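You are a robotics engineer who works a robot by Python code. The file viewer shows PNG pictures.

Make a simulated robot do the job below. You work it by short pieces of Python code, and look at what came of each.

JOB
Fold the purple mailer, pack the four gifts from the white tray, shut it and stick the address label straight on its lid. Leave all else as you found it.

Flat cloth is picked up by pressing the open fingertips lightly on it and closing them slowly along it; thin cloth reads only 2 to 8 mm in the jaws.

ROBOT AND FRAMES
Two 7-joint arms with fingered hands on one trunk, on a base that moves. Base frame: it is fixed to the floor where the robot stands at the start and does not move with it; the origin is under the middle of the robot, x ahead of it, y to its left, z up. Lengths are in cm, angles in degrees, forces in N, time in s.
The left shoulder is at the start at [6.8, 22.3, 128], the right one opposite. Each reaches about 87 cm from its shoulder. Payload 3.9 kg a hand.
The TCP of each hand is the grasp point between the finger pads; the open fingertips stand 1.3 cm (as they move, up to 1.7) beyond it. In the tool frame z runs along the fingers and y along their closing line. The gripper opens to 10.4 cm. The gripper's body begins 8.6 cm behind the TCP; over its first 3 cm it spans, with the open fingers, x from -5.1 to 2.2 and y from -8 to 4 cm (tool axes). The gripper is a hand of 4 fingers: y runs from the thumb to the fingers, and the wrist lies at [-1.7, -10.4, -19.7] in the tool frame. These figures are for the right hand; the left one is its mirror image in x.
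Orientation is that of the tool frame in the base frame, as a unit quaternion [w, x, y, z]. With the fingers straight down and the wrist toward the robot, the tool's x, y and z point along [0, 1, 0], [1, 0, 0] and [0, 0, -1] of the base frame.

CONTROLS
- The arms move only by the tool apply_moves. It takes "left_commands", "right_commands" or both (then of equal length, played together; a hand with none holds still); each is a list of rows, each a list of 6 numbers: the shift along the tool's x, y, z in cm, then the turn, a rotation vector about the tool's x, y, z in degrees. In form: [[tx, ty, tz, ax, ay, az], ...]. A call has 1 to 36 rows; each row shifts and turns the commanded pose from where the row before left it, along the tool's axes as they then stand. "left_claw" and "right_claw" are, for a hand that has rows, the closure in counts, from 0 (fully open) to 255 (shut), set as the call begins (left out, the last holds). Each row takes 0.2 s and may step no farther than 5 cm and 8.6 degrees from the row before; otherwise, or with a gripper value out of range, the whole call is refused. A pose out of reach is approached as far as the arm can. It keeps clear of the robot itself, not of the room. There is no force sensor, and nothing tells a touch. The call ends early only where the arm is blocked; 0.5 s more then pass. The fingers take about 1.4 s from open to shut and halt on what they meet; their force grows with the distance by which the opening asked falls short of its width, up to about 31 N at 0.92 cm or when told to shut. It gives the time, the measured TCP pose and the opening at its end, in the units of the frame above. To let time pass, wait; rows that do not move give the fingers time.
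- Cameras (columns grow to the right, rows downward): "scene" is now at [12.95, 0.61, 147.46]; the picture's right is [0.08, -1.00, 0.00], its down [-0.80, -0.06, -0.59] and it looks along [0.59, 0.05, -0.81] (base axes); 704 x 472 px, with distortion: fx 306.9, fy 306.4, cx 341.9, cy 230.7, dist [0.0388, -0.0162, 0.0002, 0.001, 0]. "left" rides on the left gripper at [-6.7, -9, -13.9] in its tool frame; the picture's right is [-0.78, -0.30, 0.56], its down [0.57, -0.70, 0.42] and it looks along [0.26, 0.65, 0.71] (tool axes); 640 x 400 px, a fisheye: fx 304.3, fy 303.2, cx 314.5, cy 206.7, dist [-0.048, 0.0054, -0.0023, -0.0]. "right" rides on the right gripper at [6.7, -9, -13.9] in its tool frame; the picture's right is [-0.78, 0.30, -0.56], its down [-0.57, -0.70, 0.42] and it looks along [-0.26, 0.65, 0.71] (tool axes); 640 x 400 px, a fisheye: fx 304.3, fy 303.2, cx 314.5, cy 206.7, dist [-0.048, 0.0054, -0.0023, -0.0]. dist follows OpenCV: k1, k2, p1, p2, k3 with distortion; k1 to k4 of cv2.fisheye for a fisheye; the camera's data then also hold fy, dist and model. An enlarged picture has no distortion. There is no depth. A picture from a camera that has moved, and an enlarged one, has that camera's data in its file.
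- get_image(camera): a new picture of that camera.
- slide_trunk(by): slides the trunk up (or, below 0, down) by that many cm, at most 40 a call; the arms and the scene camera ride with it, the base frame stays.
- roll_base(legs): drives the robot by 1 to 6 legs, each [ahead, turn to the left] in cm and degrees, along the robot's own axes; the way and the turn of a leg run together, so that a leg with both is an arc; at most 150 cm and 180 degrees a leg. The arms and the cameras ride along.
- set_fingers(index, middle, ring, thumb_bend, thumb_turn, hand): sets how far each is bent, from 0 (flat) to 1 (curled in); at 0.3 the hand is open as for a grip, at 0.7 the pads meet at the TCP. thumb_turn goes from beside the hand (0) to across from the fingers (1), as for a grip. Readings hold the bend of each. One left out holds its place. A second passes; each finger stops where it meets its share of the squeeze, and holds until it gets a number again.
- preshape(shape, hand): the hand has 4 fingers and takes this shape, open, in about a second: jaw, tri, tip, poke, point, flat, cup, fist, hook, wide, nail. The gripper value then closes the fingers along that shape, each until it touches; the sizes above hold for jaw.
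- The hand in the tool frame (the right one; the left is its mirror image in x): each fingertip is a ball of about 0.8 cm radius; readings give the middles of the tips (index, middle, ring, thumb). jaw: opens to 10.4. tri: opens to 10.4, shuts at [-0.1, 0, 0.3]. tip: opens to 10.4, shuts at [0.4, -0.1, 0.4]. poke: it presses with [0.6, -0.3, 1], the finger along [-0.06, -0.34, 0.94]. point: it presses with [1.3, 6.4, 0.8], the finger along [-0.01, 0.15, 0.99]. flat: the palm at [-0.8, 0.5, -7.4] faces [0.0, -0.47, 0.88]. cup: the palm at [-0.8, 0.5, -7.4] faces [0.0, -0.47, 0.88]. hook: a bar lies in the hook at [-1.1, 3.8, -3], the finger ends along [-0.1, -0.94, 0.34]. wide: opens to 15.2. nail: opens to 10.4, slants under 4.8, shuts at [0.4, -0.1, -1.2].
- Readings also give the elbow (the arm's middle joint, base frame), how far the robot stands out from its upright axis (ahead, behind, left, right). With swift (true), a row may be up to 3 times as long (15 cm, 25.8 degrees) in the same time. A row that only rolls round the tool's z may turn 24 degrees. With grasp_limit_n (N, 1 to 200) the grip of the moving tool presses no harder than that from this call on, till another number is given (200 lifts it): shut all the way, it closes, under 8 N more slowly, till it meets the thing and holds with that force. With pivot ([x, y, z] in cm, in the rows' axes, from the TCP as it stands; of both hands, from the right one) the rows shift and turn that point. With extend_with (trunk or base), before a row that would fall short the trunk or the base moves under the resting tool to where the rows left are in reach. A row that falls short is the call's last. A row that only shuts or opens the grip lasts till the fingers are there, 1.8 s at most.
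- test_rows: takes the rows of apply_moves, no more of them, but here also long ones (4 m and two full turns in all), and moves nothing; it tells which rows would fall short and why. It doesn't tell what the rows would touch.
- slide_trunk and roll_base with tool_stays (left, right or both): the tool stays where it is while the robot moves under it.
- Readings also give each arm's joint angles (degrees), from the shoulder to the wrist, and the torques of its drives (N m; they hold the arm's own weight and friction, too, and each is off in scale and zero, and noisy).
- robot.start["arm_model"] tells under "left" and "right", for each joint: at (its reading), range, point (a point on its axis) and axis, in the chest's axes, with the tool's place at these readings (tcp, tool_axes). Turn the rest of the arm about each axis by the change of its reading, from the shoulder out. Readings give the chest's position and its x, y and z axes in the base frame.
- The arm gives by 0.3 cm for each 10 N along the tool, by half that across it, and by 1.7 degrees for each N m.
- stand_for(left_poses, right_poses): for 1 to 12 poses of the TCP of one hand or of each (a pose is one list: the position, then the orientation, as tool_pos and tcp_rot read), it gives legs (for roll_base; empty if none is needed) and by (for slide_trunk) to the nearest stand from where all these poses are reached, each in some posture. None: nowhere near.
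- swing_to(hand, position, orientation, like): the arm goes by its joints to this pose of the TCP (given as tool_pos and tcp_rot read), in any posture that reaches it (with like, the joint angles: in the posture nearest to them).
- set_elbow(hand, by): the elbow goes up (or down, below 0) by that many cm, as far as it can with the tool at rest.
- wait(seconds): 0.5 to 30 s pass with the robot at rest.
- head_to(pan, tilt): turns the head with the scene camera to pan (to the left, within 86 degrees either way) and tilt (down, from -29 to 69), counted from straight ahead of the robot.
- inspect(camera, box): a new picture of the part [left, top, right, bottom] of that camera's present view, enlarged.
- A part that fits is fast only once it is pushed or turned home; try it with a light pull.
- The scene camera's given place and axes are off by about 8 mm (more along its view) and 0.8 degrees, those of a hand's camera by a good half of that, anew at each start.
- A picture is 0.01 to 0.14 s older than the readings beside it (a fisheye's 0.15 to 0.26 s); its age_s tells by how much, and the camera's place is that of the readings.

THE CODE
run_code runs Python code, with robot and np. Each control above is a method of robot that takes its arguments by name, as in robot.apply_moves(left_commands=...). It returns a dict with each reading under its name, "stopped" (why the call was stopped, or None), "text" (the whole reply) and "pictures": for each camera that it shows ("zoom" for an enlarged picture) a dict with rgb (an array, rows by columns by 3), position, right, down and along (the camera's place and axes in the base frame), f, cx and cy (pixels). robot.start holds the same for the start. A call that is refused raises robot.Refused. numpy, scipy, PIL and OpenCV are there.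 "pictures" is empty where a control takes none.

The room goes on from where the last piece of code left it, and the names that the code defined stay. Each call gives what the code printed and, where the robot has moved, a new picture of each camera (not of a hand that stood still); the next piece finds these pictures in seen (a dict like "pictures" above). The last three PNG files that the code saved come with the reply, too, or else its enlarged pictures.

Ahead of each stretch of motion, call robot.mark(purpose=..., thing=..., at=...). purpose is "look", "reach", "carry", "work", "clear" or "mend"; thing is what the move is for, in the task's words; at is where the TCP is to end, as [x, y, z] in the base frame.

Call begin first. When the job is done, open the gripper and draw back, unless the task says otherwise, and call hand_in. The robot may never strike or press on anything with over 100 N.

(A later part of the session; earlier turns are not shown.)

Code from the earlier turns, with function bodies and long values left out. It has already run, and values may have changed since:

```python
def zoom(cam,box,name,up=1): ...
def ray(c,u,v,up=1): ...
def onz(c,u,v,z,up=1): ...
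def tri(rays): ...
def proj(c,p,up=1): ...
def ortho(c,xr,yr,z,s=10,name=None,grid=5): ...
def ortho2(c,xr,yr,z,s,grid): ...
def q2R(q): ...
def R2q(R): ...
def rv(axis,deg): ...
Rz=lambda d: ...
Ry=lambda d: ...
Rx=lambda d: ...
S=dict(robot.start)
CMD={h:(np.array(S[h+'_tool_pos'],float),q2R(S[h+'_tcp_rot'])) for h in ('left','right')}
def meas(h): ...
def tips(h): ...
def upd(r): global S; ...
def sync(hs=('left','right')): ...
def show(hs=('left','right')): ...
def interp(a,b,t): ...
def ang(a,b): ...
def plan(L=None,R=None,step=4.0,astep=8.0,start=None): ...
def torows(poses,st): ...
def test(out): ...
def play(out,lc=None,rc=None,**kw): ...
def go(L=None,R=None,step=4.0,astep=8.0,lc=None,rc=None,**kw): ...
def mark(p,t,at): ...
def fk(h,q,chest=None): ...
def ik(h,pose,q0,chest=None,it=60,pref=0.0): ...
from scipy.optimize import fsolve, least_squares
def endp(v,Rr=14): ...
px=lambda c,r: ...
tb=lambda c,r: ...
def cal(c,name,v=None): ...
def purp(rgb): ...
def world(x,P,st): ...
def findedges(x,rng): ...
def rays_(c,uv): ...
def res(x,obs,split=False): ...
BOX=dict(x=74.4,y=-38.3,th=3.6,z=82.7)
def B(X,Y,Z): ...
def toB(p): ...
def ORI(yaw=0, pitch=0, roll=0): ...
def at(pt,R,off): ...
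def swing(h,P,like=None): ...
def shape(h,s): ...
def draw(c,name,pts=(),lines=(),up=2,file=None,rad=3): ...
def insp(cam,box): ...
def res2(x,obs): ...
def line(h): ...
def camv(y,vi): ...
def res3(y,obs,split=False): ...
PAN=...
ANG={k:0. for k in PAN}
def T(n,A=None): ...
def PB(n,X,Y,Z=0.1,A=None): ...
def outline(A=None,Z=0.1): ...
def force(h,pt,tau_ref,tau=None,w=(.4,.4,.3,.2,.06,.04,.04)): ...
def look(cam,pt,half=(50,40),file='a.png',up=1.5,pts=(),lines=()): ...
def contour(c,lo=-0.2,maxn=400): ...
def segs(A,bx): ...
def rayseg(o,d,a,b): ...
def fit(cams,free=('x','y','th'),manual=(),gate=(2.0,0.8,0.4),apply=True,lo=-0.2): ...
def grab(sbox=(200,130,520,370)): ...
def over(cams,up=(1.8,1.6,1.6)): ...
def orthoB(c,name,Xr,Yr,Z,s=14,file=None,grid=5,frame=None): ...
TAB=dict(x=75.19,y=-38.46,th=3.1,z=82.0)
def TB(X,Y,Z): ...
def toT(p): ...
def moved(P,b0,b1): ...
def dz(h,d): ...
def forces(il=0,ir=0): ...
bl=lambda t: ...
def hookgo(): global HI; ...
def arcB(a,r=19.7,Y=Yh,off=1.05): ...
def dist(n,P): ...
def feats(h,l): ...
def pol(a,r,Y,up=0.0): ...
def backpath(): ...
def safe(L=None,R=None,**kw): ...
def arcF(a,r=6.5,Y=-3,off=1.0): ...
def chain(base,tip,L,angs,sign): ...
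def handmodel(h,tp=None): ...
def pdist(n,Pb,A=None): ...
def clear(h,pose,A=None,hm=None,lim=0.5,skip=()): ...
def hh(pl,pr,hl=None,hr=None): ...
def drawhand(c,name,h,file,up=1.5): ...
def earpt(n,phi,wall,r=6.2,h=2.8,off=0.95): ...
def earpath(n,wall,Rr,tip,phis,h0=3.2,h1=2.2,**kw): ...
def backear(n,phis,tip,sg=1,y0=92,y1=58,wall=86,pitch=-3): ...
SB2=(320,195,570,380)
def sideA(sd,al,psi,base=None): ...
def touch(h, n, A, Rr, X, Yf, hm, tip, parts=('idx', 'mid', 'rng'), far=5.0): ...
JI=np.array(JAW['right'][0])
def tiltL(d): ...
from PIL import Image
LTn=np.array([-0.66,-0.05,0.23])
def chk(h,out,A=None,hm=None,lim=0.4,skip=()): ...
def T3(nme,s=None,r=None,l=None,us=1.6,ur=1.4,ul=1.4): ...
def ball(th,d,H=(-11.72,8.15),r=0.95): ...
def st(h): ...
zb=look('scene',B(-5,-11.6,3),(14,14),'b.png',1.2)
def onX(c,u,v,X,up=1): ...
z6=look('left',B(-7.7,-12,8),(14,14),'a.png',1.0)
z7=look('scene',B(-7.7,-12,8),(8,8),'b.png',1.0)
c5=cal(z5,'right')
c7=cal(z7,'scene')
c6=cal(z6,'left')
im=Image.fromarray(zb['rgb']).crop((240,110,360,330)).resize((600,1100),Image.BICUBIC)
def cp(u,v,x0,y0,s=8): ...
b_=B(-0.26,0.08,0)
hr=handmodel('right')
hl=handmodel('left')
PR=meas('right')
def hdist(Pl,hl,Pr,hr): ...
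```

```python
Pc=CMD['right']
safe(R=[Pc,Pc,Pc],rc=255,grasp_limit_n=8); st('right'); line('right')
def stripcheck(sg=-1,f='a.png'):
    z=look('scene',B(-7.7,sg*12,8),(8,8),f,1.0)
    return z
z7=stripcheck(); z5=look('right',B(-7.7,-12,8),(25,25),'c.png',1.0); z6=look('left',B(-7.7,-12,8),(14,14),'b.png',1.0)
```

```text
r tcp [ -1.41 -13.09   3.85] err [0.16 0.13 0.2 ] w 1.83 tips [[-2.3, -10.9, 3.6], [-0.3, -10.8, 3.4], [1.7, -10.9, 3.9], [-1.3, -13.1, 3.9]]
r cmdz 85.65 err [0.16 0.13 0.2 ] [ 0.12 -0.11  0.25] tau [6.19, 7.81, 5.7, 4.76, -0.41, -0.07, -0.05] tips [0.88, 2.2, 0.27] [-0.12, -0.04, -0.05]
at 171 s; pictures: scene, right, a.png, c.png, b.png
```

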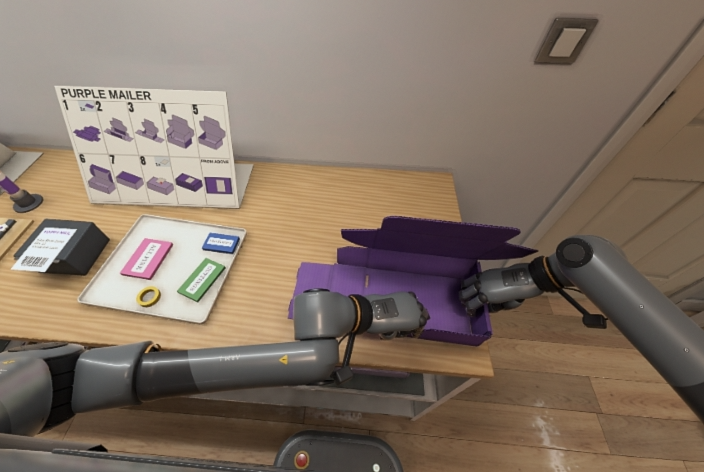

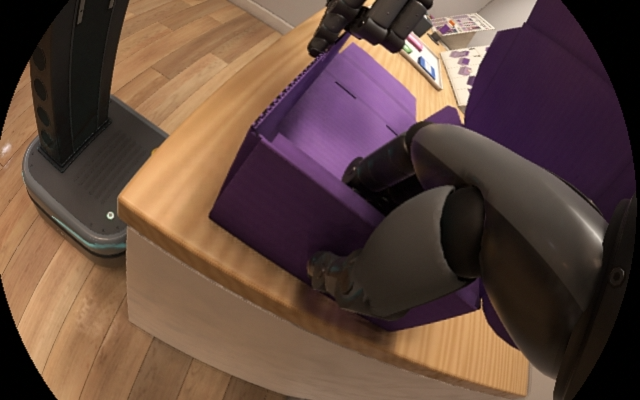

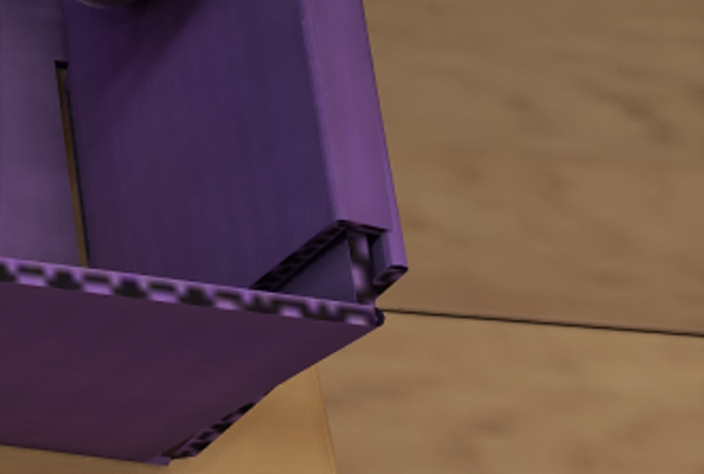

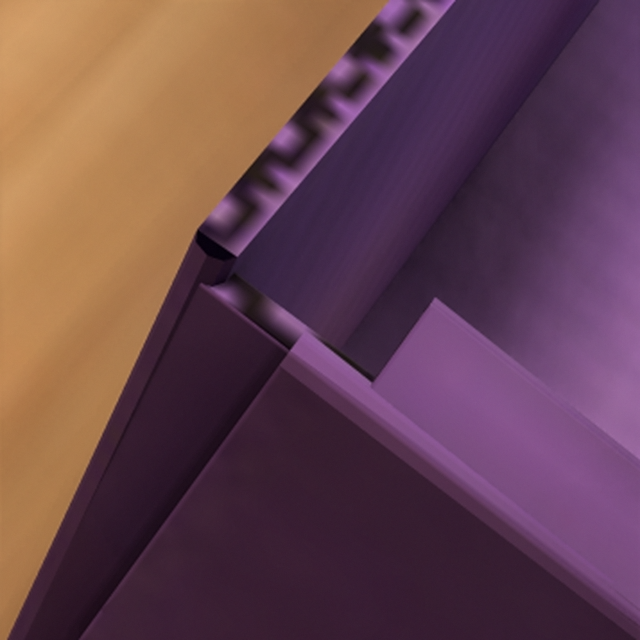

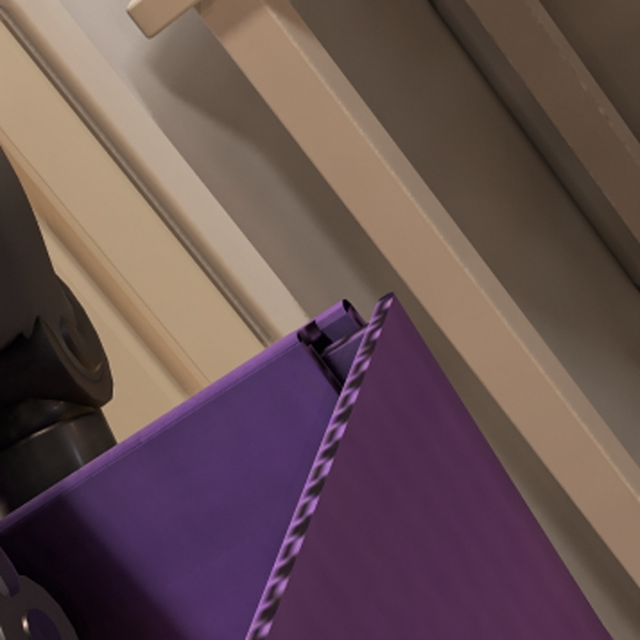

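```python
upd(robot.set_fingers(index=0.53,middle=0.53,ring=0.53,hand='right')); st('right'); print(S['right_bend'])
zs=look('scene',B(-2,-11,3),(28,28),'a.png',1.3)
z7=stripcheck(f='b.png')
```

```text
r tcp [ -1.62 -13.21   3.68] err [-0.05  0.    0.03] w 1.68 tips [[-2.5, -10.2, 3.5], [-0.5, -10.2, 3.3], [1.6, -10.2, 3.6], [-1.6, -13.4, 3.7]]
[0.54, 0.53, 0.54, 0.74, 1.0]
at 172 s; pictures: scene, right, a.png, b.png
```

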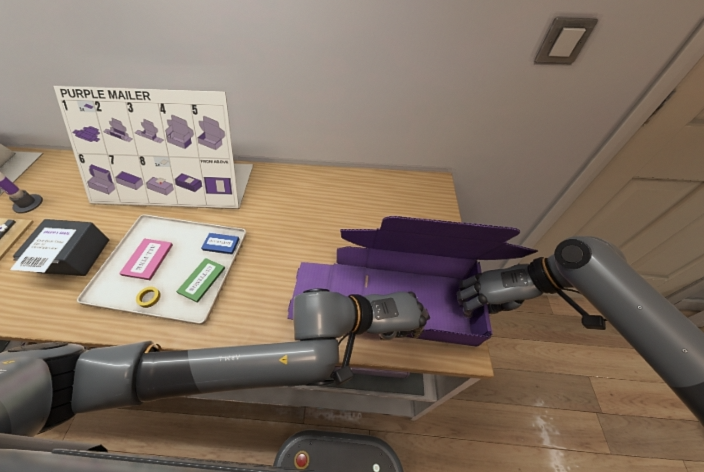

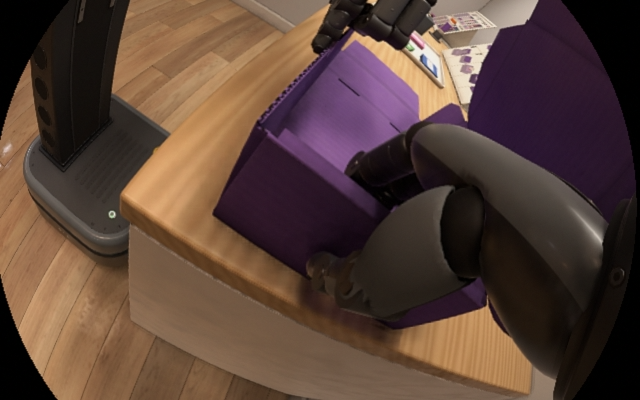

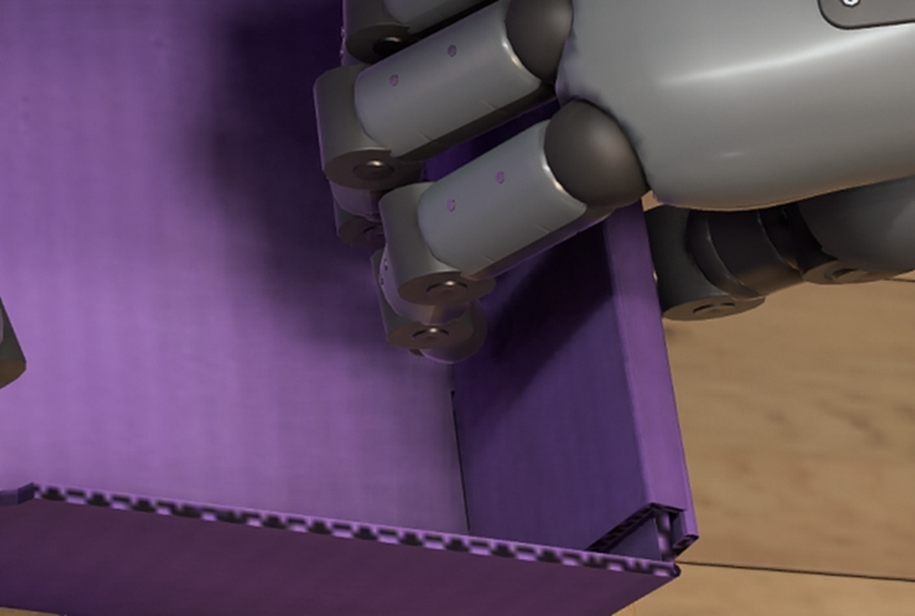

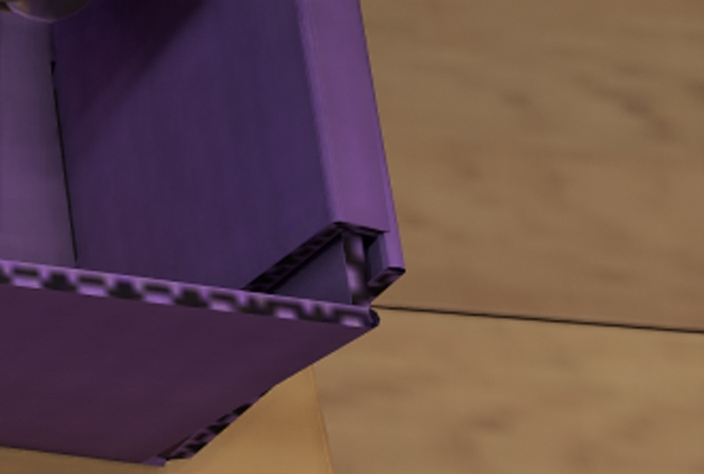

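```python
ANG.update(OR=90,SR=76,IR=102,F=85,B=85,lid=24,FeR=90,BeR=90)
C=grab(SB2); fit(C,free=('x','y','th','F','B','lid','flR','flL'),lo=-0.04)
BOX0=dict(BOX); print(toT(B(0,-12.33,0)))
thN=TAB['th']+15; wc=TB(-5.5,-21,0); cN=wc+Rz(thN)@np.array([0,12.33,0])
BOX1=dict(BOX,x=float(cN[0]),y=float(cN[1]),th=thN); print(BOX1)
BOX.update(BOX1)
A0=dict(ANG,lid=4,B=85,F=85)
hl=handmodel('left')
def earc(n,phi,A0,r=5.6,h=5.1,off=0.95):
    A=dict(A0); A[n]=phi; sx=-1 if n[0]=='F' else 1; sy=1 if n[2]=='L' else -1
    return B(*PB(n,sx*(7.92+h),sy*(12.08+r),-off+0.1,A)),A
def worst(h,P,A,hm,ign=()):
    c=clear(h,P,A,hm,1.5); c={k:v for k,v in c.items() if k not in ign}
    return (min(c.values()),min(c,key=c.get)) if c else (1.5,'')
for n in('FeL','BeL'):
  for ph in(-8,30,60,90,130,162):
    p,A=earc(n,ph,dict(A0,FeL=90) if n=='BeL' else A0); res=[]
    for yaw in(-110,-90,-70,-50,-30,-10):
        row=[]
        for pitch in(10,20,30,45):
            row.append(worst('left',at(p,ORI(yaw,pitch),LTn),A,hl,(n+':idx3',n+':idx2'))[0])
        res.append((yaw,row))
    print(n,ph,res)
BOX.update(BOX0)
```

```text
fit {'x': 72.51, 'y': -52.85, 'th': 0.2, 'F': 83.94, 'B': 86.13, 'lid': 23.7, 'flR': -0.45, 'flL': 1.39} n [(366, 400), (286, 400), (273, 400)] rms 0.11 
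[ -4.08 -26.54   0.  ]
{'x': 67.00306300853919, 'y': -48.006844577296135, 'th': 18.1, 'z': 82.0}
FeL -8 [(-110, [0.1, 0.1, 0.0, 0.1]), (-90, [0.3, 0.3, 0.2, 0.4]), (-70, [0.6, 0.7, 0.8, 0.6]), (-50, [0.6, 0.8, 0.9, 0.8]), (-30, [0.6, 0.8, 1.1, 1.2]), (-10, [0.6, 0.8, 1.1, 1.5])]
FeL 30 [(-110, [0.6, 0.7, 0.7, 0.6]), (-90, [0.7, 0.8, 0.8, 0.7]), (-70, [0.7, 0.9, 1.0, 1.1]), (-50, [0.7, 0.9, 1.1, 1.5]), (-30, [0.8, 0.9, 1.1, 1.5]), (-10, [0.9, 1.0, 1.0, 1.4])]
FeL 60 [(-110, [0.7, 0.9, 0.9, 0.9]), (-90, [0.7, 0.9, 1.1, 1.3]), (-70, [0.8, 0.9, 1.2, 1.5]), (-50, [0.9, 1.0, 1.1, 1.5]), (-30, [1.1, 1.1, 1.1, 1.4]), (-10, [1.2, 1.2, 1.1, 1.2])]
FeL 90 [(-110, [0.8, 1.0, 1.3, 1.5]), (-90, [0.9, 1.0, 1.2, 1.5]), (-70, [1.0, 1.1, 1.2, 1.5]), (-50, [1.2, 1.2, 1.2, 1.4]), (-30, [1.0, 1.1, 1.2, 1.2]), (-10, [0.2, 0.2, 0.3, 0.4])]
FeL 130 [(-110, [1.0, 1.1, 1.3, 1.5]), (-90, [1.2, 1.2, 1.2, 1.5]), (-70, [1.1, 1.3, 1.2, 1.3]), (-50, [0.3, 0.4, 0.4, 0.4]), (-30, [-0.4, -0.6, -1.1, -1.1]), (-10, [-0.7, -0.9, -0.9, -1.1])]
FeL 162 [(-110, [1.3, 1.2, 1.2, 1.4]), (-90, [0.7, 0.8, 0.8, 0.9]), (-70, [-0.1, -0.2, -0.3, -0.4]), (-50, [-0.7, -1.1, -1.1, -1.1]), (-30, [-0.6, -1.0, -1.1, -1.0]), (-10, [-0.6, -1.1, -1.0, -0.7])]
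BeL -8 [(-110, [-0.8, -0.2, 0.8, 1.0]), (-90, [-0.3, -0.3, 0.3, 0.5]), (-70, [-0.3, -0.4, -0.1, 0.2]), (-50, [-0.7, -0.8, -0.5, 0.5]), (-30, [-1.2, -1.1, -1.0, 0.8]), (-10, [-1.5, -1.2, -1.1, 0.0])]
BeL 30 [(-110, [-1.5, -1.4, -0.6, 0.9]), (-90, [-1.5, -0.9, -0.0, 1.4]), (-70, [-1.4, -0.7, 0.6, 1.0]), (-50, [-1.1, -0.1, 0.3, 0.5]), (-30, [-0.6, 0.2, 0.1, 0.2]), (-10, [-0.4, 0.4, 0.4, 0.5])]
BeL 60 [(-110, [-1.7, -1.5, -1.2, -0.6]), (-90, [-1.2, -1.2, -1.0, 0.6]), (-70, [-1.1, -0.6, 0.4, 1.5]), (-50, [-0.5, 0.6, 1.2, 1.3]), (-30, [0.5, 0.6, 0.6, 0.7]), (-10, [0.5, 0.3, 0.2, 0.3])]
BeL 90 [(-110, [-2.0, -1.8, -1.7, -1.4]), (-90, [0.1, 0.0, 0.0, 0.0]), (-70, [0.2, 0.7, 1.0, 1.4]), (-50, [0.6, 1.1, 1.5, 1.5]), (-30, [0.9, 1.1, 1.4, 1.5]), (-10, [0.9, 0.8, 0.5, 0.4])]
BeL 130 [(-110, [-3.1, -2.4, -1.9, -1.7]), (-90, [-0.6, -0.6, -0.7, -0.7]), (-70, [-0.4, 0.1, 0.4, 0.7]), (-50, [0.1, 0.5, 0.6, 0.3]), (-30, [0.5, 0.5, -0.6, -1.2]), (-10, [0.6, 1.0, 0.3, -0.2])]
BeL 162 [(-110, [-1.9, -1.8, -1.9, -1.6]), (-90, [-2.7, -2.8, -1.6, -1.3]), (-70, [-1.7, -1.5, -1.4, -1.1]), (-50, [-1.5, -1.1, -1.0, -0.5]), (-30, [-1.1, -0.9, -0.2, -0.2]), (-10, [-0.7, -0.1, 0.6, 1.5])]
at 172 s; pictures: 455_zoom.png
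```

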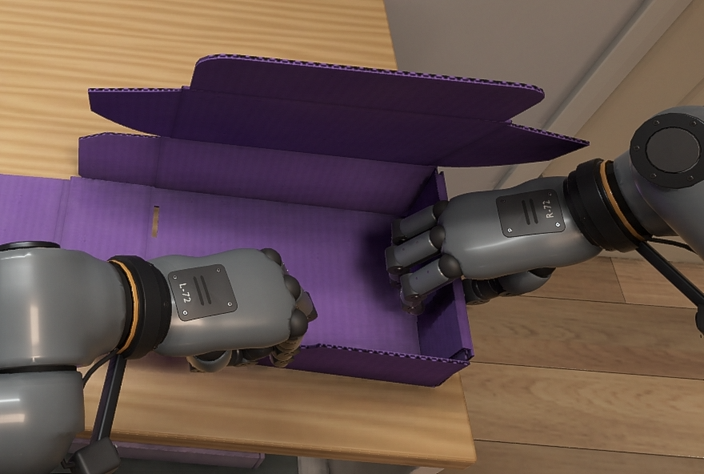

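```python
BOX.update(BOX1)
SHUT=[[0.7,0.8,0.4],[-1.1,0.8,0.4],[-3,0.8,0],[0,-0.9,0.3]]
hs=handmodel('right',SHUT); FT=np.array([-0.2,0.8,0.4])
for yaw,pitch in[(90,0),(75,0),(60,0),(45,0),(75,10),(60,10)]:
    P=at(B(-0.8,-3.5,1.0),ORI(yaw,pitch),FT); q,e,mg,pts=ik('right',P,S['right_joint angles'])
    print(yaw,pitch,{k:v for k,v in clear('right',P,dict(A0,FeL=90),hs,2.0).items() if k[:5] not in('floor','table')},np.round(q),round(e,2),round(mg))
RFl=at(B(-0.8,-3.5,1.0),ORI(70,3),FT)
q0=np.array(S['left_joint angles'])
for ph,cands in[(130,[(-50,30),(-50,40),(-40,30),(-30,20),(-20,25)]),(162,[(-30,35),(-30,45),(-20,35),(-20,45),(-10,35),(-10,45),(-25,55)])]:
  for yaw,pitch in cands:
    for roll in(-15,0,15):
      p,A=earc('BeL',ph,dict(A0,FeL=90),h=5.5,r=5.6); P=at(p,ORI(yaw,pitch,roll),LTn); q,e,mg,pts=ik('left',P,q0)
      print(ph,yaw,pitch,roll,worst('left',P,A,hl,('BeL:idx3','BeL:idx2')),hh(P,RFl,hl,hs),np.round(q),round(e,2),round(mg))
BOX.update(BOX0)
```

```text
90 0 {} [  8.  45. -34. 111.  75. -74. -69.] 0.0 33
75 0 {} [  2.  46. -32. 116.  68. -66. -56.] 0.0 28
60 0 {} [ -5.  44. -31. 120.  57. -60. -41.] 0.0 24
45 0 {} [-12.  40. -29. 123.  43. -56. -26.] 0.0 21
75 10 {'SR:th0': 1.5, 'IR:th0': 1.5} [ -2.  44. -26. 112.  80. -65. -68.] 0.0 32
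60 10 {} [ -9.  43. -25. 118.  70. -55. -54.] 0.0 26
130 -50 30 -15 (-0.1, 'flL:palm') (9.2, 'idx3', 'mid1') [-12.  36. -48. 116.   2. -13.  28.] 0.0 28
130 -50 30 0 (0.9, 'FeL:th1') (9.2, 'idx3', 'mid1') [-22.  23. -45. 116. -22. -18.  25.] 0.0 28
130 -50 30 15 (0.1, 'FeL:th0') (8.4, 'idx1', 'idx1') [-34.   6. -42. 110. -53. -15.  27.] 0.0 29
130 -50 40 -15 (0.3, 'flL:rng1') (9.1, 'idx3', 'mid1') [-16.  33. -46. 112.   2.   2.  21.] 0.0 32
130 -50 40 0 (0.5, 'FeL:th1') (9.2, 'idx3', 'mid1') [-29.  16. -40. 111. -21.  -2.  16.] 0.0 33
130 -50 40 15 (-0.5, 'FeL:th1') (8.9, 'idx1', 'idx1') [-43.  -5. -36. 107. -39.   5.   4.] 0.0 18
130 -40 30 -15 (0.4, 'flL:rng1') (9.2, 'idx3', 'mid1') [-22.  24. -43. 116. -11. -15.  28.] 0.0 28
130 -40 30 0 (0.4, 'FeL:th0') (9.2, 'idx3', 'mid1') [-32.   9. -42. 113. -37. -17.  27.] 0.0 31
130 -40 30 15 (-0.5, 'FeL:th0') (8.2, 'idx1', 'idx1') [-36.   2. -41. 106. -81. -19.  54.] 0.0 25
130 -30 20 -15 (0.5, 'flL:rng1') (9.2, 'idx3', 'mid1') [-24.  16. -44. 118. -21. -32.  36.] 0.0 26
130 -30 20 0 (0.9, 'FeL:th0') (9.2, 'idx3', 'mid1') [-27.   8. -47. 114. -44. -38.  39.] 0.0 30
130 -30 20 15 (0.8, 'FeL:th0') (7.9, 'idx1', 'idx1') [-25.   4. -51. 107. -64. -48.  46.] 0.0 27
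130 -20 25 -15 (0.2, 'FeL:th0') (9.2, 'idx3', 'mid1') [-37.   1. -40. 112. -42. -20.  42.] 0.0 24
130 -20 25 0 (0.3, 'FeL:th0') (9.3, 'idx3', 'mid1') [-33.   2. -45. 107. -70. -34.  60.] 0.0 25
130 -20 25 15 (0.9, 'FeL:th0') (7.9, 'idx1', 'idx1') [-26.   1. -51. 101. -80. -53.  63.] 0.0 24
162 -30 35 -15 (-0.9, 'lid:rng1') (8.0, 'idx3', 'mid1') [-30.   4. -38. 108. -23.  -8.  23.] 0.0 27
162 -30 35 0 (0.1, 'lid:rng1') (8.1, 'idx3', 'mid1') [-44. -18. -34. 102. -57.  -1.  25.] 0.0 5
162 -30 35 15 (1.0, 'lid:mid1') (7.0, 'idx1', 'mid1') [-28.   1. -43.  97. -98. -32.  78.] 0.0 24
162 -30 45 -15 (-0.4, 'lid:rng1') (8.0, 'idx3', 'mid1') [-32.   1. -36. 103. -17.   7.  13.] 0.0 24
162 -30 45 0 (-0.0, 'FeL:th0') (8.1, 'idx3', 'mid1') [-44. -16. -36. 104. -11.   8. -19.] 0.0 7
162 -30 45 15 (1.2, 'FeL:th0') (7.0, 'idx1', 'idx1') [-47. -20. -41. 108.  34.  14. -78.] 0.0 3
162 -20 35 -15 (-0.2, 'lid:rng1') (8.1, 'idx3', 'mid1') [-41. -13. -35. 104. -40.  -2.  25.] 0.0 10
162 -20 35 0 (0.7, 'lid:mid1') (8.1, 'th1', 'mid1') [-59. -23. -41. 106. -15.   1. -31.] 9.27 0
162 -20 35 15 (1.2, 'lid:mid1') (6.3, 'th0', 'idx1') [-23.   0. -48.  92. -94. -49.  80.] 0.0 23
162 -20 45 -15 (-0.3, 'FeL:th0') (8.1, 'idx3', 'mid1') [-40. -11. -36. 104.  -8.   8.  -7.] 0.0 12
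162 -20 45 0 (0.9, 'FeL:th0') (8.0, 'th1', 'mid1') [-49. -21. -39. 107.  23.  10. -57.] 0.0 2
162 -20 45 15 (1.5, 'B:idx3') (6.3, 'palm', 'idx1') [ -36.  -10.  -45.  108.   68.   35. -103.] 0.0 13
162 -10 35 -15 (0.5, 'lid:mid1') (8.1, 'idx3', 'mid1') [-54. -23. -38. 105. -16.   1. -12.] 5.26 0
162 -10 35 0 (0.9, 'lid:mid1') (7.1, 'th0', 'idx1') [-66. -23. -45. 112.  34.   3. -82.] 13.04 0
162 -10 35 15 (1.3, 'lid:mid1') (4.9, 'th0', 'idx1') [-16.  -1. -54.  87. -89. -66.  83.] 0.0 22
162 -10 45 -15 (0.4, 'FeL:th0') (8.1, 'idx3', 'mid1') [-46. -18. -38. 106.  17.  11. -38.] 0.0 5
162 -10 45 0 (1.5, 'B:idx3') (7.2, 'th0', 'idx1') [-40. -12. -43. 109.  66.  28. -92.] 0.0 11
162 -10 45 15 (0.9, 'F:cam') (5.0, 'th0', 'idx1') [ -26.   -7.  -50.  102.   76.   56. -104.] 0.0 16
162 -25 55 -15 (-1.2, 'FeL:th0') (8.1, 'idx3', 'mid1') [-33.  -2. -36.  98.  -3.  21.  -6.] 0.0 21
162 -25 55 0 (-0.7, 'FeL:th0') (8.1, 'idx3', 'mid1') [-39.  -9. -39. 101.  17.  23. -41.] 0.0 14
162 -25 55 15 (-0.2, 'F:wrist') (6.6, 'idx1', 'idx1') [-34.  -7. -45. 101.  45.  37. -77.] 0.0 16
at 172 s; pictures: none, as the robot has not moved
```

```python
from scipy.optimize import minimize
BOX.update(BOX1); A0=dict(ANG,lid=-14,B=84,F=85,flL=0,flR=0)
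def cmin(h,P,A,hm,contact=None,pans=None):
    N,Pm,r=hm; Pb=toB(P[0]+Pm@P[1].T); m=9
    N=np.array(N)
    for n in (pans or PAN):
        d=pdist(n,Pb,A)-r
        if contact and n==contact[0]: d=d[~np.isin(N,contact[1])]
        m=min(m,d.min())
    return m
PL=['F','B','lid','tuck','flL','FeL','BeL']
q0=np.array(S['left_joint angles'])
for n,phs in(('FeL',(-10,90,162)),('BeL',(-10,30,60,90,130,162))):
  for ph in phs:
    p,A=earc(n,ph,dict(A0,FeL=90) if n=='BeL' else A0,h=5.4); best=[]
    for yaw in range(-100,-19,10):
      for pitch in(0,10,20,30):
        for roll in(-10,0,10):
            P=at(p,ORI(yaw,pitch,roll),LTn); c=cmin('left',P,A,hl,(n,['idx3','idx2']),PL)
            if c>0.65: best.append((yaw,pitch,roll,round(c,1)))
    print(n,ph,len(best),best[:40] if len(best)<45 else best[::len(best)//25])
BOX.update(BOX0)
```

```text
FeL -10 64 [(-90, 20, 10, 0.7), (-80, 10, 0, 0.7), (-80, 20, 0, 0.7), (-80, 30, 10, 0.8), (-70, 10, 0, 0.8), (-70, 20, -10, 0.7), (-70, 20, 10, 0.9), (-70, 30, 10, 1.1), (-60, 10, 0, 0.8), (-60, 20, -10, 0.9), (-60, 20, 10, 1.0), (-60, 30, 0, 1.1), (-50, 10, -10, 0.9), (-50, 10, 10, 0.8), (-50, 20, 0, 1.1), (-50, 30, -10, 1.0), (-50, 30, 10, 1.3), (-40, 10, -10, 0.9), (-40, 10, 10, 0.8), (-40, 20, 0, 1.1), (-40, 30, -10, 1.0), (-40, 30, 10, 1.4), (-30, 10, -10, 0.9), (-30, 10, 10, 0.7), (-30, 20, 0, 1.1), (-30, 30, -10, 1.1), (-30, 30, 10, 1.4), (-20, 0, 0, 0.7), (-20, 10, 0, 0.9), (-20, 20, -10, 1.2), (-20, 20, 10, 1.0), (-20, 30, 0, 1.4)]
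FeL 90 102 [(-100, 0, -10, 1.1), (-100, 10, 0, 1.1), (-100, 20, 10, 1.2), (-90, 0, -10, 1.1), (-90, 10, 0, 1.1), (-90, 20, 10, 1.2), (-80, 0, -10, 1.2), (-80, 10, 0, 1.2), (-80, 20, 10, 1.1), (-70, 0, -10, 1.2), (-70, 10, 0, 1.3), (-70, 20, 10, 1.1), (-60, 0, -10, 1.4), (-60, 10, 0, 1.4), (-60, 20, 10, 1.2), (-50, 0, -10, 1.5), (-50, 10, 0, 1.4), (-50, 20, 10, 1.2), (-40, 0, -10, 1.5), (-40, 10, 0, 1.4), (-40, 20, 10, 1.1), (-30, 0, -10, 1.3), (-30, 20, -10, 1.6), (-30, 30, 0, 1.3), (-20, 10, -10, 1.1), (-20, 30, -10, 1.3)]
FeL 162 24 [(-100, 0, -10, 1.4), (-100, 0, 0, 1.1), (-100, 0, 10, 0.7), (-100, 10, -10, 1.5), (-100, 10, 0, 1.1), (-100, 10, 10, 0.7), (-100, 20, -10, 1.6), (-100, 20, 0, 1.2), (-100, 20, 10, 0.8), (-100, 30, -10, 1.6), (-100, 30, 0, 1.3), (-100, 30, 10, 0.9), (-90, 0, -10, 1.2), (-90, 0, 0, 0.8), (-90, 10, -10, 1.2), (-90, 10, 0, 0.8), (-90, 20, -10, 1.2), (-90, 20, 0, 0.8), (-90, 30, -10, 1.3), (-90, 30, 0, 0.8), (-80, 0, -10, 0.9), (-80, 10, -10, 0.8), (-80, 20, -10, 0.8), (-80, 30, -10, 0.8)]
BeL -10 0 []
BeL 30 11 [(-80, 30, 0, 0.7), (-80, 30, 10, 0.9), (-70, 30, -10, 1.0), (-70, 30, 0, 0.9), (-70, 30, 10, 0.7), (-60, 20, 0, 0.8), (-60, 30, -10, 0.9), (-50, 20, -10, 0.8), (-30, 10, -10, 0.7), (-30, 10, 0, 0.7), (-20, 10, 10, 0.7)]
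BeL 60 62 [(-100, 0, 10, 0.7), (-100, 20, 10, 1.3), (-90, 0, 10, 0.7), (-90, 20, 10, 1.2), (-80, 0, 10, 0.7), (-80, 20, 10, 1.2), (-80, 30, 10, 1.6), (-70, 20, 0, 0.8), (-70, 30, -10, 0.9), (-70, 30, 10, 1.6), (-60, 20, -10, 0.8), (-60, 20, 10, 1.3), (-60, 30, 0, 1.6), (-50, 0, 10, 0.7), (-50, 10, 10, 1.1), (-50, 20, 0, 1.3), (-50, 30, -10, 1.5), (-50, 30, 10, 1.0), (-40, 10, -10, 1.3), (-40, 10, 10, 0.9), (-40, 20, 0, 1.0), (-40, 30, -10, 1.2), (-40, 30, 10, 0.7), (-30, 0, 0, 0.9), (-30, 10, -10, 1.2), (-30, 10, 10, 0.8), (-30, 20, 0, 0.8), (-30, 30, 0, 0.7), (-20, 0, 0, 1.0), (-20, 10, -10, 1.0), (-20, 10, 10, 0.7)]
BeL 90 85 [(-100, 0, 10, 0.8), (-100, 20, 0, 0.9), (-100, 30, 10, 1.3), (-90, 10, 10, 1.0), (-90, 30, 0, 1.2), (-80, 10, 0, 0.8), (-80, 20, 0, 1.0), (-80, 30, 0, 1.3), (-70, 10, 0, 0.8), (-70, 20, 0, 1.1), (-70, 30, 0, 1.5), (-60, 10, 0, 0.9), (-60, 20, 0, 1.2), (-60, 30, 0, 1.6), (-50, 10, -10, 0.7), (-50, 20, -10, 1.2), (-50, 30, -10, 1.6), (-40, 0, 10, 0.7), (-40, 10, 10, 1.2), (-40, 20, 10, 1.5), (-40, 30, 10, 1.6), (-30, 0, 10, 0.8), (-30, 10, 10, 1.2), (-30, 20, 10, 1.3), (-30, 30, 10, 1.2), (-20, 0, 10, 0.9), (-20, 10, 10, 1.1), (-20, 20, 10, 1.0), (-20, 30, 10, 0.7)]
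BeL 130 55 [(-100, 0, 0, 0.7), (-100, 10, 0, 0.7), (-100, 20, 10, 0.9), (-90, 0, 0, 0.7), (-90, 10, 10, 1.0), (-90, 30, 10, 1.1), (-80, 10, 10, 1.0), (-80, 20, 10, 1.1), (-80, 30, 10, 1.2), (-70, 10, 10, 1.0), (-70, 20, 10, 1.2), (-70, 30, 10, 1.3), (-60, 10, 10, 1.0), (-60, 20, 10, 1.2), (-60, 30, 10, 1.0), (-50, 10, 0, 0.7), (-50, 20, 0, 1.0), (-50, 30, -10, 0.9), (-40, 0, 10, 0.8), (-40, 10, 10, 1.1), (-40, 20, 0, 1.1), (-40, 30, -10, 0.8), (-30, 10, 0, 0.8), (-30, 20, -10, 0.9), (-30, 20, 10, 0.8), (-20, 10, 0, 0.9), (-20, 20, -10, 0.8), (-20, 20, 10, 1.2)]
BeL 162 4 [(-40, 30, 10, 0.8), (-30, 30, 10, 1.2), (-20, 30, 0, 0.9), (-20, 30, 10, 1.3)]
at 172 s; pictures: none, as the robot has not moved
```

```python
def pdist(n,Pb,A=None):
    R,t=T(n,A); q=(Pb-t)@R; a=np.array(PAN[n][3],float); b=np.roll(a,-1,0); p=q[:,None,:2]; e=b-a
    s=np.clip(((p-a)*e).sum(-1)/(e*e).sum(-1),0,1); d=np.linalg.norm(p-a-s[...,None]*e,axis=-1).min(1)
    y=p[...,1]; cond=(a[:,1]>y)!=(b[:,1]>y); xi=a[:,0]+(y-a[:,1])*e[:,0]/np.where(e[:,1]==0,1e-9,e[:,1]); ins=((cond&(p[...,0]<xi)).sum(1)%2)==1
    return np.hypot(np.where(ins,0,d),np.maximum(abs(q[:,2]-0.1)-0.1,0))
def gaps(P,A,hm,contact=None,pans=None,table=False):
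    N,Pm,r=hm; Pw=P[0]+Pm@P[1].T; Pb=toB(Pw); N=np.array(N); D=[]
    for n in (pans or PAN):
        d=pdist(n,Pb,A)-r
        if contact and n in contact: d=np.where(np.isin(N,contact[n]),9,d)
        D.append(d)
    if table:
        Pt=toT(Pw); D.append(np.linalg.norm(np.maximum(np.c_[-17.6-Pt[:,0],-28.5-Pt[:,1],Pt[:,2]],0),axis=1)-r)
    return np.min(D,0)
def optpath(mk,x0,lo,hi,ws,wp,hm,contact,pans,want=1.0,table=False,extra=None,nfev=40):
    x0=np.array(x0,float); K,D=x0.shape; ws=np.array(ws); wp=np.array(wp)
    def rs(v):
        x=v.reshape(K,D); r=[]
        for k in range(K):
            P,A=mk(k,x[k]); r.append(np.maximum(0,want-gaps(P,A,hm,contact,pans,table)))
            if extra: r.append(extra(k,P,x[k]))
        r.append((np.diff(x,axis=0)*ws).ravel()); r.append(((x-x0)*wp).ravel())
        return np.concatenate(r)
    s=least_squares(rs,np.clip(x0,np.array(lo)+1e-6,np.array(hi)-1e-6).ravel(),bounds=(np.tile(lo,K),np.tile(hi,K)),x_scale=np.tile((np.array(hi)-lo)/10,K),diff_step=1e-3,max_nfev=nfev)
    return s.x.reshape(K,D)
def ikrun(h,Ps,q=None,show=True):
    q=np.array(q if q is not None else S[h+'_joint angles'],float); out=[]
    for P in Ps:
        q,e,mg,pts=ik(h,P,q); out.append((np.round(q).astype(int).tolist(),round(e,1),round(mg),round(float(np.linalg.norm(pts[5]-pts[1])))))
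    return out
BOX.update(BOX1)
phB=[-12,15,45,80,115,140,162]
def mkB(k,x):
    p,A=earc('BeL',phB[k],dict(A0,FeL=90),h=x[3],r=x[4]); return at(p,ORI(*x[:3]),LTn),A
x0=[[-85,35,3,5.3,6],[-75,32,3,5.3,5.8],[-65,28,3,5.3,5.6],[-55,24,3,5.3,5.6],[-45,24,5,5.3,5.6],[-40,24,8,5.3,5.6],[-35,25,10,5.3,5.6]]
xb=optpath(mkB,x0,[-110,0,-20,4.0,4.5],[-10,50,20,5.9,6.4],[.01,.02,.02,.3,.3],[.003,.008,.005,.1,.1],hl,{'BeL':['idx3','idx2']},PL)
iks=ikrun('left',[mkB(k,x)[0] for k,x in enumerate(xb)],[-10,35,-50,116,0,-15,28])
for k,x in enumerate(xb):
    P,A=mkB(k,x); print(phB[k],np.round(x,1),clear('left',P,A,hl,0.8),iks[k])
BOX.update(BOX0)
```

```text
-12 [-73.9  32.7   3.5   5.7   6.4] {'BeL:idx2': -0.1, 'BeL:idx3': -0.1} ([5, 61, -56, 110, 10, 9, 24], 0.0, 34, 43)
15 [-69.4  30.8   4.5   5.6   6.2] {'BeL:idx2': -0.3, 'BeL:idx3': -0.2} ([-8, 57, -47, 117, 7, 0, 19], 0.0, 27, 39)
45 [-64.3  28.8   5.8   5.6   6. ] {'BeL:idx2': -0.4, 'BeL:idx3': -0.3} ([-18, 47, -43, 122, -3, -10, 19], 0.0, 22, 36)
80 [-59.2  26.9   7.2   5.5   5.9] {'BeL:idx2': -0.3, 'BeL:idx3': -0.3} ([-23, 35, -44, 122, -16, -19, 19], 0.0, 22, 35)
115 [-54.4  25.5   8.9   5.6   5.8] {'BeL:idx2': -0.2, 'BeL:idx3': -0.3} ([-25, 21, -46, 119, -26, -26, 18], 0.0, 25, 36)
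140 [-50.3  24.4  10.9   5.7   5.8] {'BeL:idx2': -0.0, 'BeL:idx3': -0.2} ([-25, 11, -46, 114, -34, -29, 18], 0.0, 30, 37)
162 [-42.9  27.   14.5   5.7   5.8] {'BeL:idx2': 0.2, 'BeL:idx3': -0.2} ([-27, 2, -44, 105, -60, -26, 36], 0.0, 25, 40)
at 172 s; pictures: none, as the robot has not moved
```

```python
BOX.update(BOX1)
phF=[-12,15,45,80,115,140,160]
def mkF(k,x):
    p,A=earc('FeL',phF[k],A0,h=x[3],r=x[4]); return at(p,ORI(*x[:3]),LTn),A
xf=np.array([[-76,20,0,5.5,5.8],[-77,20,0,5.5,5.8],[-79,20,0,5.5,5.8],[-82,20,0,5.5,5.8],[-85,20,0,5.5,5.8],[-88,20,0,5.5,5.8],[-91,20,0,5.5,5.8]],float)
iks=ikrun('left',[mkF(k,x)[0] for k,x in enumerate(xf)])
for k,x in enumerate(xf):
    P,A=mkF(k,x); print(phF[k],clear('left',P,A,hl,0.7),iks[k],hh(P,RFl,hl,hs))
# side panel
hjl=handmodel('left',[[-1.2,5.9,0.3],[1.1,6,0.4],[3.5,6,0],[0,-6,0.1]]); JIl=np.array([-1.2,5.9,0.3]); print(JI)
A1=dict(A0,FeL=90,BeL=90)
kL=[(0,0,-28,45,-5.8,25.2),(8,0,-30,43,-5.7,25.4),(18,0,-34,41,-5.6,25.7),(30,0,-40,38,-5.4,26.0),(45,0,-48,33,-5.0,26.2),(60,0,-56,28,-4.5,26.4),(75,0,-64,23,-4.0,26.6),(88,0,-72,18,-3.6,26.8),(89,45,-83,9,-3.0,26.9),(89,90,-90,0,-2.6,26.9),(89,125,-90,0,-2.6,26.9)]
SPL=[touch('left','IL',sideA('L',al,ps,A1),ORI(yw,pt_),X,Yf,hjl,JIl) for al,ps,yw,pt_,X,Yf in kL]
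iks=ikrun('left',SPL,[-10,35,-50,116,0,-15,28])
for k,P,i_ in zip(kL,SPL,iks): print(k,np.round(toB(P[0]),1),clear('left',P,sideA('L',k[0],k[1],A1),hjl,0.7),i_,hh(P,RFl,hjl,hs))
BOX.update(BOX0)
Rm=moved(CMD['right'],BOX0,BOX1); print(ikrun('right',[Rm]))
```

```text
-12 {'FeL:idx2': -0.0, 'FeL:idx3': -0.0} ([-17, 63, -62, 131, -22, -12, 36], 0.0, 13, 30) (17.0, 'mid1', 'idx1')
15 {'FeL:idx2': -0.3, 'FeL:idx3': -0.2} ([-7, 68, -65, 129, -28, -9, 50], 0.0, 15, 31) (16.6, 'mid1', 'idx1')
45 {'FeL:idx2': -0.5, 'FeL:idx3': -0.4} ([5, 69, -71, 126, -30, -7, 60], 0.0, 18, 32) (15.0, 'mid1', 'idx1')
80 {'FeL:idx2': -0.5, 'FeL:idx3': -0.5} ([20, 67, -80, 122, -28, -7, 65], 0.0, 22, 34) (12.1, 'mid1', 'idx1')
115 {'FeL:idx2': -0.4, 'FeL:idx3': -0.4} ([30, 62, -87, 119, -25, -9, 65], 0.0, 25, 36) (8.4, 'mid1', 'idx1')
140 {'FeL:idx2': -0.3, 'FeL:idx3': -0.3} ([35, 58, -92, 118, -23, -10, 65], 0.0, 26, 36) (6.1, 'mid1', 'idx1')
160 {'FeL:idx2': -0.2, 'FeL:idx3': -0.2} ([38, 55, -95, 117, -22, -10, 64], 0.0, 27, 37) (5.1, 'mid1', 'idx1')
[1.15 5.93 0.32]
(0, 0, -28, 45, -5.8, 25.2) [-9.1 28.3 -7.6] {'IL:mid1': -0.0, 'IL:mid2': -0.0} ([-52, 8, -26, 87, -4, 46, -6], 0.0, 14, 50) (26.4, 'idx3', 'idx1')
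(8, 0, -30, 43, -5.7, 25.4) [-9.  29.  -4.9] {'IL:idx1': 0.4, 'IL:idx2': 0.2, 'IL:mid1': -0.0, 'IL:mid2': -0.0} ([-54, 20, -32, 99, 10, 39, -15], 0.0, 12, 47) (26.2, 'idx3', 'idx1')
(18, 0, -34, 41, -5.6, 25.7) [-8.8 29.5 -2. ] {'IL:idx1': 0.1, 'IL:idx2': 0.0, 'IL:mid2': 0.6} ([-53, 35, -37, 112, 30, 34, -28], 0.0, 13, 43) (25.9, 'idx3', 'idx1')
(30, 0, -40, 38, -5.4, 26.0) [-8.3 29.4  1.5] {'IL:idx1': 0.1, 'IL:idx2': -0.0, 'IL:idx3': 0.6} ([-52, 50, -39, 125, 49, 28, -41], 0.0, 14, 39) (25.2, 'idx3', 'idx1')
(45, 0, -48, 33, -5.0, 26.2) [-7.5 27.9  5.8] {'IL:idx1': 0.6, 'IL:idx2': -0.0, 'IL:idx3': 0.2} ([-58, 51, -30, 137, 49, 10, -42], 0.0, 7, 33) (23.0, 'idx3', 'idx1')
(60, 0, -56, 28, -4.5, 26.4) [-6.5 25.4  9.2] {'IL:idx2': -0.0, 'IL:idx3': 0.0} ([-56, 50, -30, 141, 13, -3, -8], 0.0, 3, 29) (20.1, 'idx3', 'idx1')
(75, 0, -64, 23, -4.0, 26.6) [-5.4 22.5 11.6] {'IL:idx2': 0.2, 'IL:idx3': -0.0} ([-39, 64, -37, 142, -12, -11, 28], 0.0, 2, 26) (17.0, 'idx3', 'idx1')
(88, 0, -72, 18, -3.6, 26.8) [-4.2 19.6 13. ] {'IL:idx2': 0.4, 'IL:idx3': -0.0, 'IL:mid3': 0.6} ([-4, 80, -61, 143, -19, -17, 53], 0.0, 1, 25) (14.2, 'idx3', 'idx1')
(89, 45, -83, 9, -3.0, 26.9) [-2.5 14.5 12.8] {'IL:idx3': -0.0, 'IL:mid3': 0.1, 'IL:rng3': 0.6} ([48, 74, -98, 141, 6, -25, 48], 0.0, 3, 28) (8.9, 'idx3', 'idx1')
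(89, 90, -90, 0, -2.6, 26.9) [-1.4 11.7  9.5] {'IL:idx3': 0.1, 'IL:mid3': 0.0, 'IL:rng3': 0.4} ([70, 60, -113, 132, 19, -26, 49], 0.0, 12, 34) (5.2, 'mid2', 'idx1')
(89, 125, -90, 0, -2.6, 26.9) [-1.4 12.2  5.8] {'IL:idx3': 0.0, 'IL:mid3': -0.0, 'IL:rng3': 0.3} ([68, 57, -116, 125, 10, -23, 55], 0.0, 19, 36) (5.6, 'mid2', 'idx1')
[([6, 52, -24, 108, 85, -80, -79], 0.0, 35, 47)]
at 172 s; pictures: none, as the robot has not moved
```

```python
def ikrun(h,Ps,q=None,dz_=0,chest=None):
    q=np.array(q if q is not None else S[h+'_joint angles'],float); out=[]
    ch=chest or (np.array(S['chest position'])+[0,0,dz_],np.array(S['chest axes']).T)
    for P in Ps:
        q,e,mg,pts=ik(h,P,q,ch); out.append((np.round(q).astype(int).tolist(),round(e,1),round(mg),round(float(np.linalg.norm(pts[5]-pts[1])))))
    return out
BOX.update(BOX1)
PF=[mkF(k,x)[0] for k,x in enumerate(xf)]; PBk=[mkB(k,x)[0] for k,x in enumerate(xb)]
for d_ in(7,10):
    print('dz',d_)
    for r_ in ikrun('left',PF+PBk+SPL,dz_=d_): print('  ',r_)
    print(ikrun('right',[CMD['right'],Rm,RFl],dz_=d_))
BOX.update(BOX0)
```

```text
dz 7
   ([-20, 53, -59, 119, -9, -7, 17], 0.0, 25, 37)
   ([-14, 56, -61, 119, -5, -6, 19], 0.0, 25, 38)
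   ([-4, 58, -65, 117, -1, -6, 21], 0.0, 27, 39)
   ([7, 56, -72, 114, 3, -7, 23], 0.0, 30, 40)
   ([15, 52, -77, 112, 6, -8, 23], 0.0, 32, 41)
   ([19, 49, -80, 110, 7, -9, 22], 0.0, 34, 42)
   ([21, 47, -83, 110, 7, -10, 22], 0.0, 34, 42)
   ([6, 52, -59, 95, 9, 16, 21], 0.0, 49, 48)
   ([-6, 49, -51, 103, 7, 7, 15], 0.0, 41, 45)
   ([-17, 40, -44, 109, 2, -2, 9], 0.0, 35, 42)
   ([-25, 26, -41, 110, -7, -11, 3], 0.0, 34, 41)
   ([-29, 10, -40, 107, -17, -15, -1], 0.0, 33, 42)
   ([-30, 0, -39, 101, -31, -15, 5], 0.0, 23, 43)
   ([-40, -23, -29, 91, -56, -1, 8], 0.5, 0, 46)
   ([-40, 0, -18, 62, -10, 57, -3], 0.0, 23, 57)
   ([-46, 4, -20, 75, -11, 49, -1], 0.0, 20, 54)
   ([-50, 13, -25, 86, -8, 42, -1], 0.0, 16, 50)
   ([-52, 25, -30, 100, 0, 32, -3], 0.0, 14, 46)
   ([-52, 37, -33, 115, 5, 18, -4], 0.0, 14, 40)
   ([-48, 45, -35, 124, -4, 6, 7], 0.0, 18, 35)
   ([-35, 56, -42, 128, -15, -5, 27], 0.0, 16, 32)
   ([-9, 68, -60, 130, -19, -12, 45], 0.0, 14, 31)
   ([35, 67, -93, 129, 0, -22, 45], 0.0, 15, 33)
   ([54, 55, -106, 121, 16, -26, 40], 0.0, 23, 38)
   ([49, 52, -105, 115, 13, -23, 40], 0.0, 29, 41)
[([1, 48, -22, 96, 82, -68, -79], 0.0, 47, 51), ([7, 46, -29, 97, 81, -75, -86], 0.0, 40, 51), ([-1, 39, -33, 104, 67, -59, -64], 0.0, 40, 48)]
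dz 10
   ([-19, 49, -60, 113, -8, -4, 15], 0.0, 31, 40)
   ([-13, 52, -61, 113, -4, -3, 17], 0.0, 31, 40)
   ([-4, 54, -66, 111, -1, -3, 19], 0.0, 33, 41)
   ([6, 52, -72, 108, 3, -3, 21], 0.0, 36, 43)
   ([13, 48, -77, 105, 5, -5, 22], 0.0, 39, 44)
   ([17, 46, -81, 104, 6, -6, 22], 0.0, 40, 45)
   ([20, 44, -84, 103, 6, -6, 21], 0.0, 41, 45)
   ([7, 48, -61, 88, 9, 19, 19], 0.0, 56, 51)
   ([-5, 46, -53, 96, 8, 11, 13], 0.0, 48, 48)
   ([-16, 37, -45, 102, 3, 1, 6], 0.0, 42, 45)
   ([-24, 23, -41, 104, -4, -7, 0], 0.0, 40, 44)
   ([-29, 8, -38, 101, -13, -11, -5], 0.0, 31, 44)
   ([-30, -3, -36, 95, -30, -10, 2], 0.0, 20, 45)
   ([-38, -23, -26, 88, -33, 0, -17], 2.8, 0, 48)
   ([-33, 1, -22, 51, -2, 62, -7], 0.0, 24, 60)
   ([-40, 4, -22, 65, -6, 53, -4], 0.0, 26, 56)
   ([-45, 11, -25, 78, -7, 45, -1], 0.0, 21, 53)
   ([-48, 21, -29, 91, -4, 36, 0], 0.0, 18, 49)
   ([-49, 33, -33, 107, -1, 21, 0], 0.0, 17, 43)
   ([-45, 43, -36, 118, -2, 8, 5], 0.0, 21, 38)
   ([-34, 52, -43, 124, -8, -3, 18], 0.0, 20, 35)
   ([-13, 62, -58, 126, -10, -11, 31], 0.0, 18, 34)
   ([25, 62, -84, 125, 6, -23, 33], 0.0, 19, 36)
   ([42, 52, -96, 117, 22, -28, 27], 0.0, 27, 40)
   ([39, 49, -96, 111, 19, -25, 26], 0.0, 33, 43)
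[([3, 46, -24, 90, 82, -67, -82], 0.0, 48, 53), ([8, 43, -31, 91, 80, -73, -90], 0.0, 42, 53), ([0, 36, -34, 98, 67, -57, -68], 0.0, 46, 50)]
at 172 s; pictures: none, as the robot has not moved
```

```python
def boxat(t,b0,b1,piv):
    p1=moved((piv,np.eye(3)),b0,b1)[0]; p=piv+(p1-piv)*t; dth=(b1['th']-b0['th'])*t
    c=p+Rz(dth)@(np.array([b0['x'],b0['y'],piv[2]])-piv); return dict(b0,x=float(c[0]),y=float(c[1]),th=b0['th']+dth)
BOX.update(BOX0); Anow=dict(ANG)
L_0=CMD['left']; R_0=CMD['right']
Lb=at(B(-10.9,3.2,6.8),ORI(-73,25),LTn)
Le=at(B(-11.0,17.6,5.7),ORI(-76,20),LTn)
ts=np.linspace(0,1,9)[1:]; ts=ts*ts*(3-2*ts)*0.5+ts*0.5
Ls=[];Rs=[]
for t in ts:
    bx=boxat(t,BOX0,BOX1,R_0[0]); rel=interp(Lb,Le,t); c=clear('left',rel,Anow,hl,0.6)
    if c: print(round(t,2),c)
    Ls.append(moved(rel,BOX0,bx)); Rs.append(moved(R_0,BOX0,bx))
out=plan(L=[Lb]+Ls,R=[R_0]+Rs); t_=test(out); print(t_[:200],len(out['left']))
if 'short' not in t_:
    mark('carry','purple mailer, to let its left panel overhang the table edge',Rs[-1][0])
    safe(R=[R_0,R_0],rc=255,grasp_limit_n=20); st('right')
    safe(L=[Lb]+Ls,R=[R_0]+Rs)
    BOX.update(BOX1); st('right'); st('left'); print(S['left_joint angles'])
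    C=grab((270,190,560,400)); fit(C,free=('x','y','th','F','B','lid'),lo=-0.04,gate=(3,1.2,0.5,0.4)); over(C)
```

```text
every row is in reach
left fingertips at the last pose, as now bent (base frame): [[51.1, -34.9, 87.7], [51.6, -32.2, 92.1], [52.9, -30.7, 92.8], [50.2, -33.3, 91.6]]
right fingertips at the last pose 9
r tcp [ -1.68 -13.15   3.68] err [-0.04  0.04  0.03] w 2.23 tips [[-2.6, -10.9, 3.2], [-0.5, -11.0, 3.4], [1.4, -11.1, 3.6], [-1.7, -14.4, 3.4]]
r tcp [ -1.52 -13.09   3.59] err [ 0.11  0.1  -0.06] w 0.33 tips [[-2.3, -12.4, 3.2], [-0.4, -12.7, 3.2], [1.4, -13.1, 3.6], [-1.5, -14.6, 3.3]]
l tcp [-10.44  17.77   5.99] err [-0.07 -0.02  0.06] w 0.02 tips [[-11.1, 17.4, 5.6], [-9.8, 19.9, 10.1], [-8.1, 20.9, 10.9], [-11.5, 19.3, 9.7]]
[-22.0, 61.1, -57.8, 134.8, -8.7, -14.4, 19.3]
fit {'x': 70.05, 'y': -49.24, 'th': 6.78, 'F': 82.54, 'B': 118.12, 'lid': -20.28} n [(331, 400), (301, 400), (312, 400)] rms 0.12
at 175 s; pictures: scene, right, left, a.png, b.png, c.png
```

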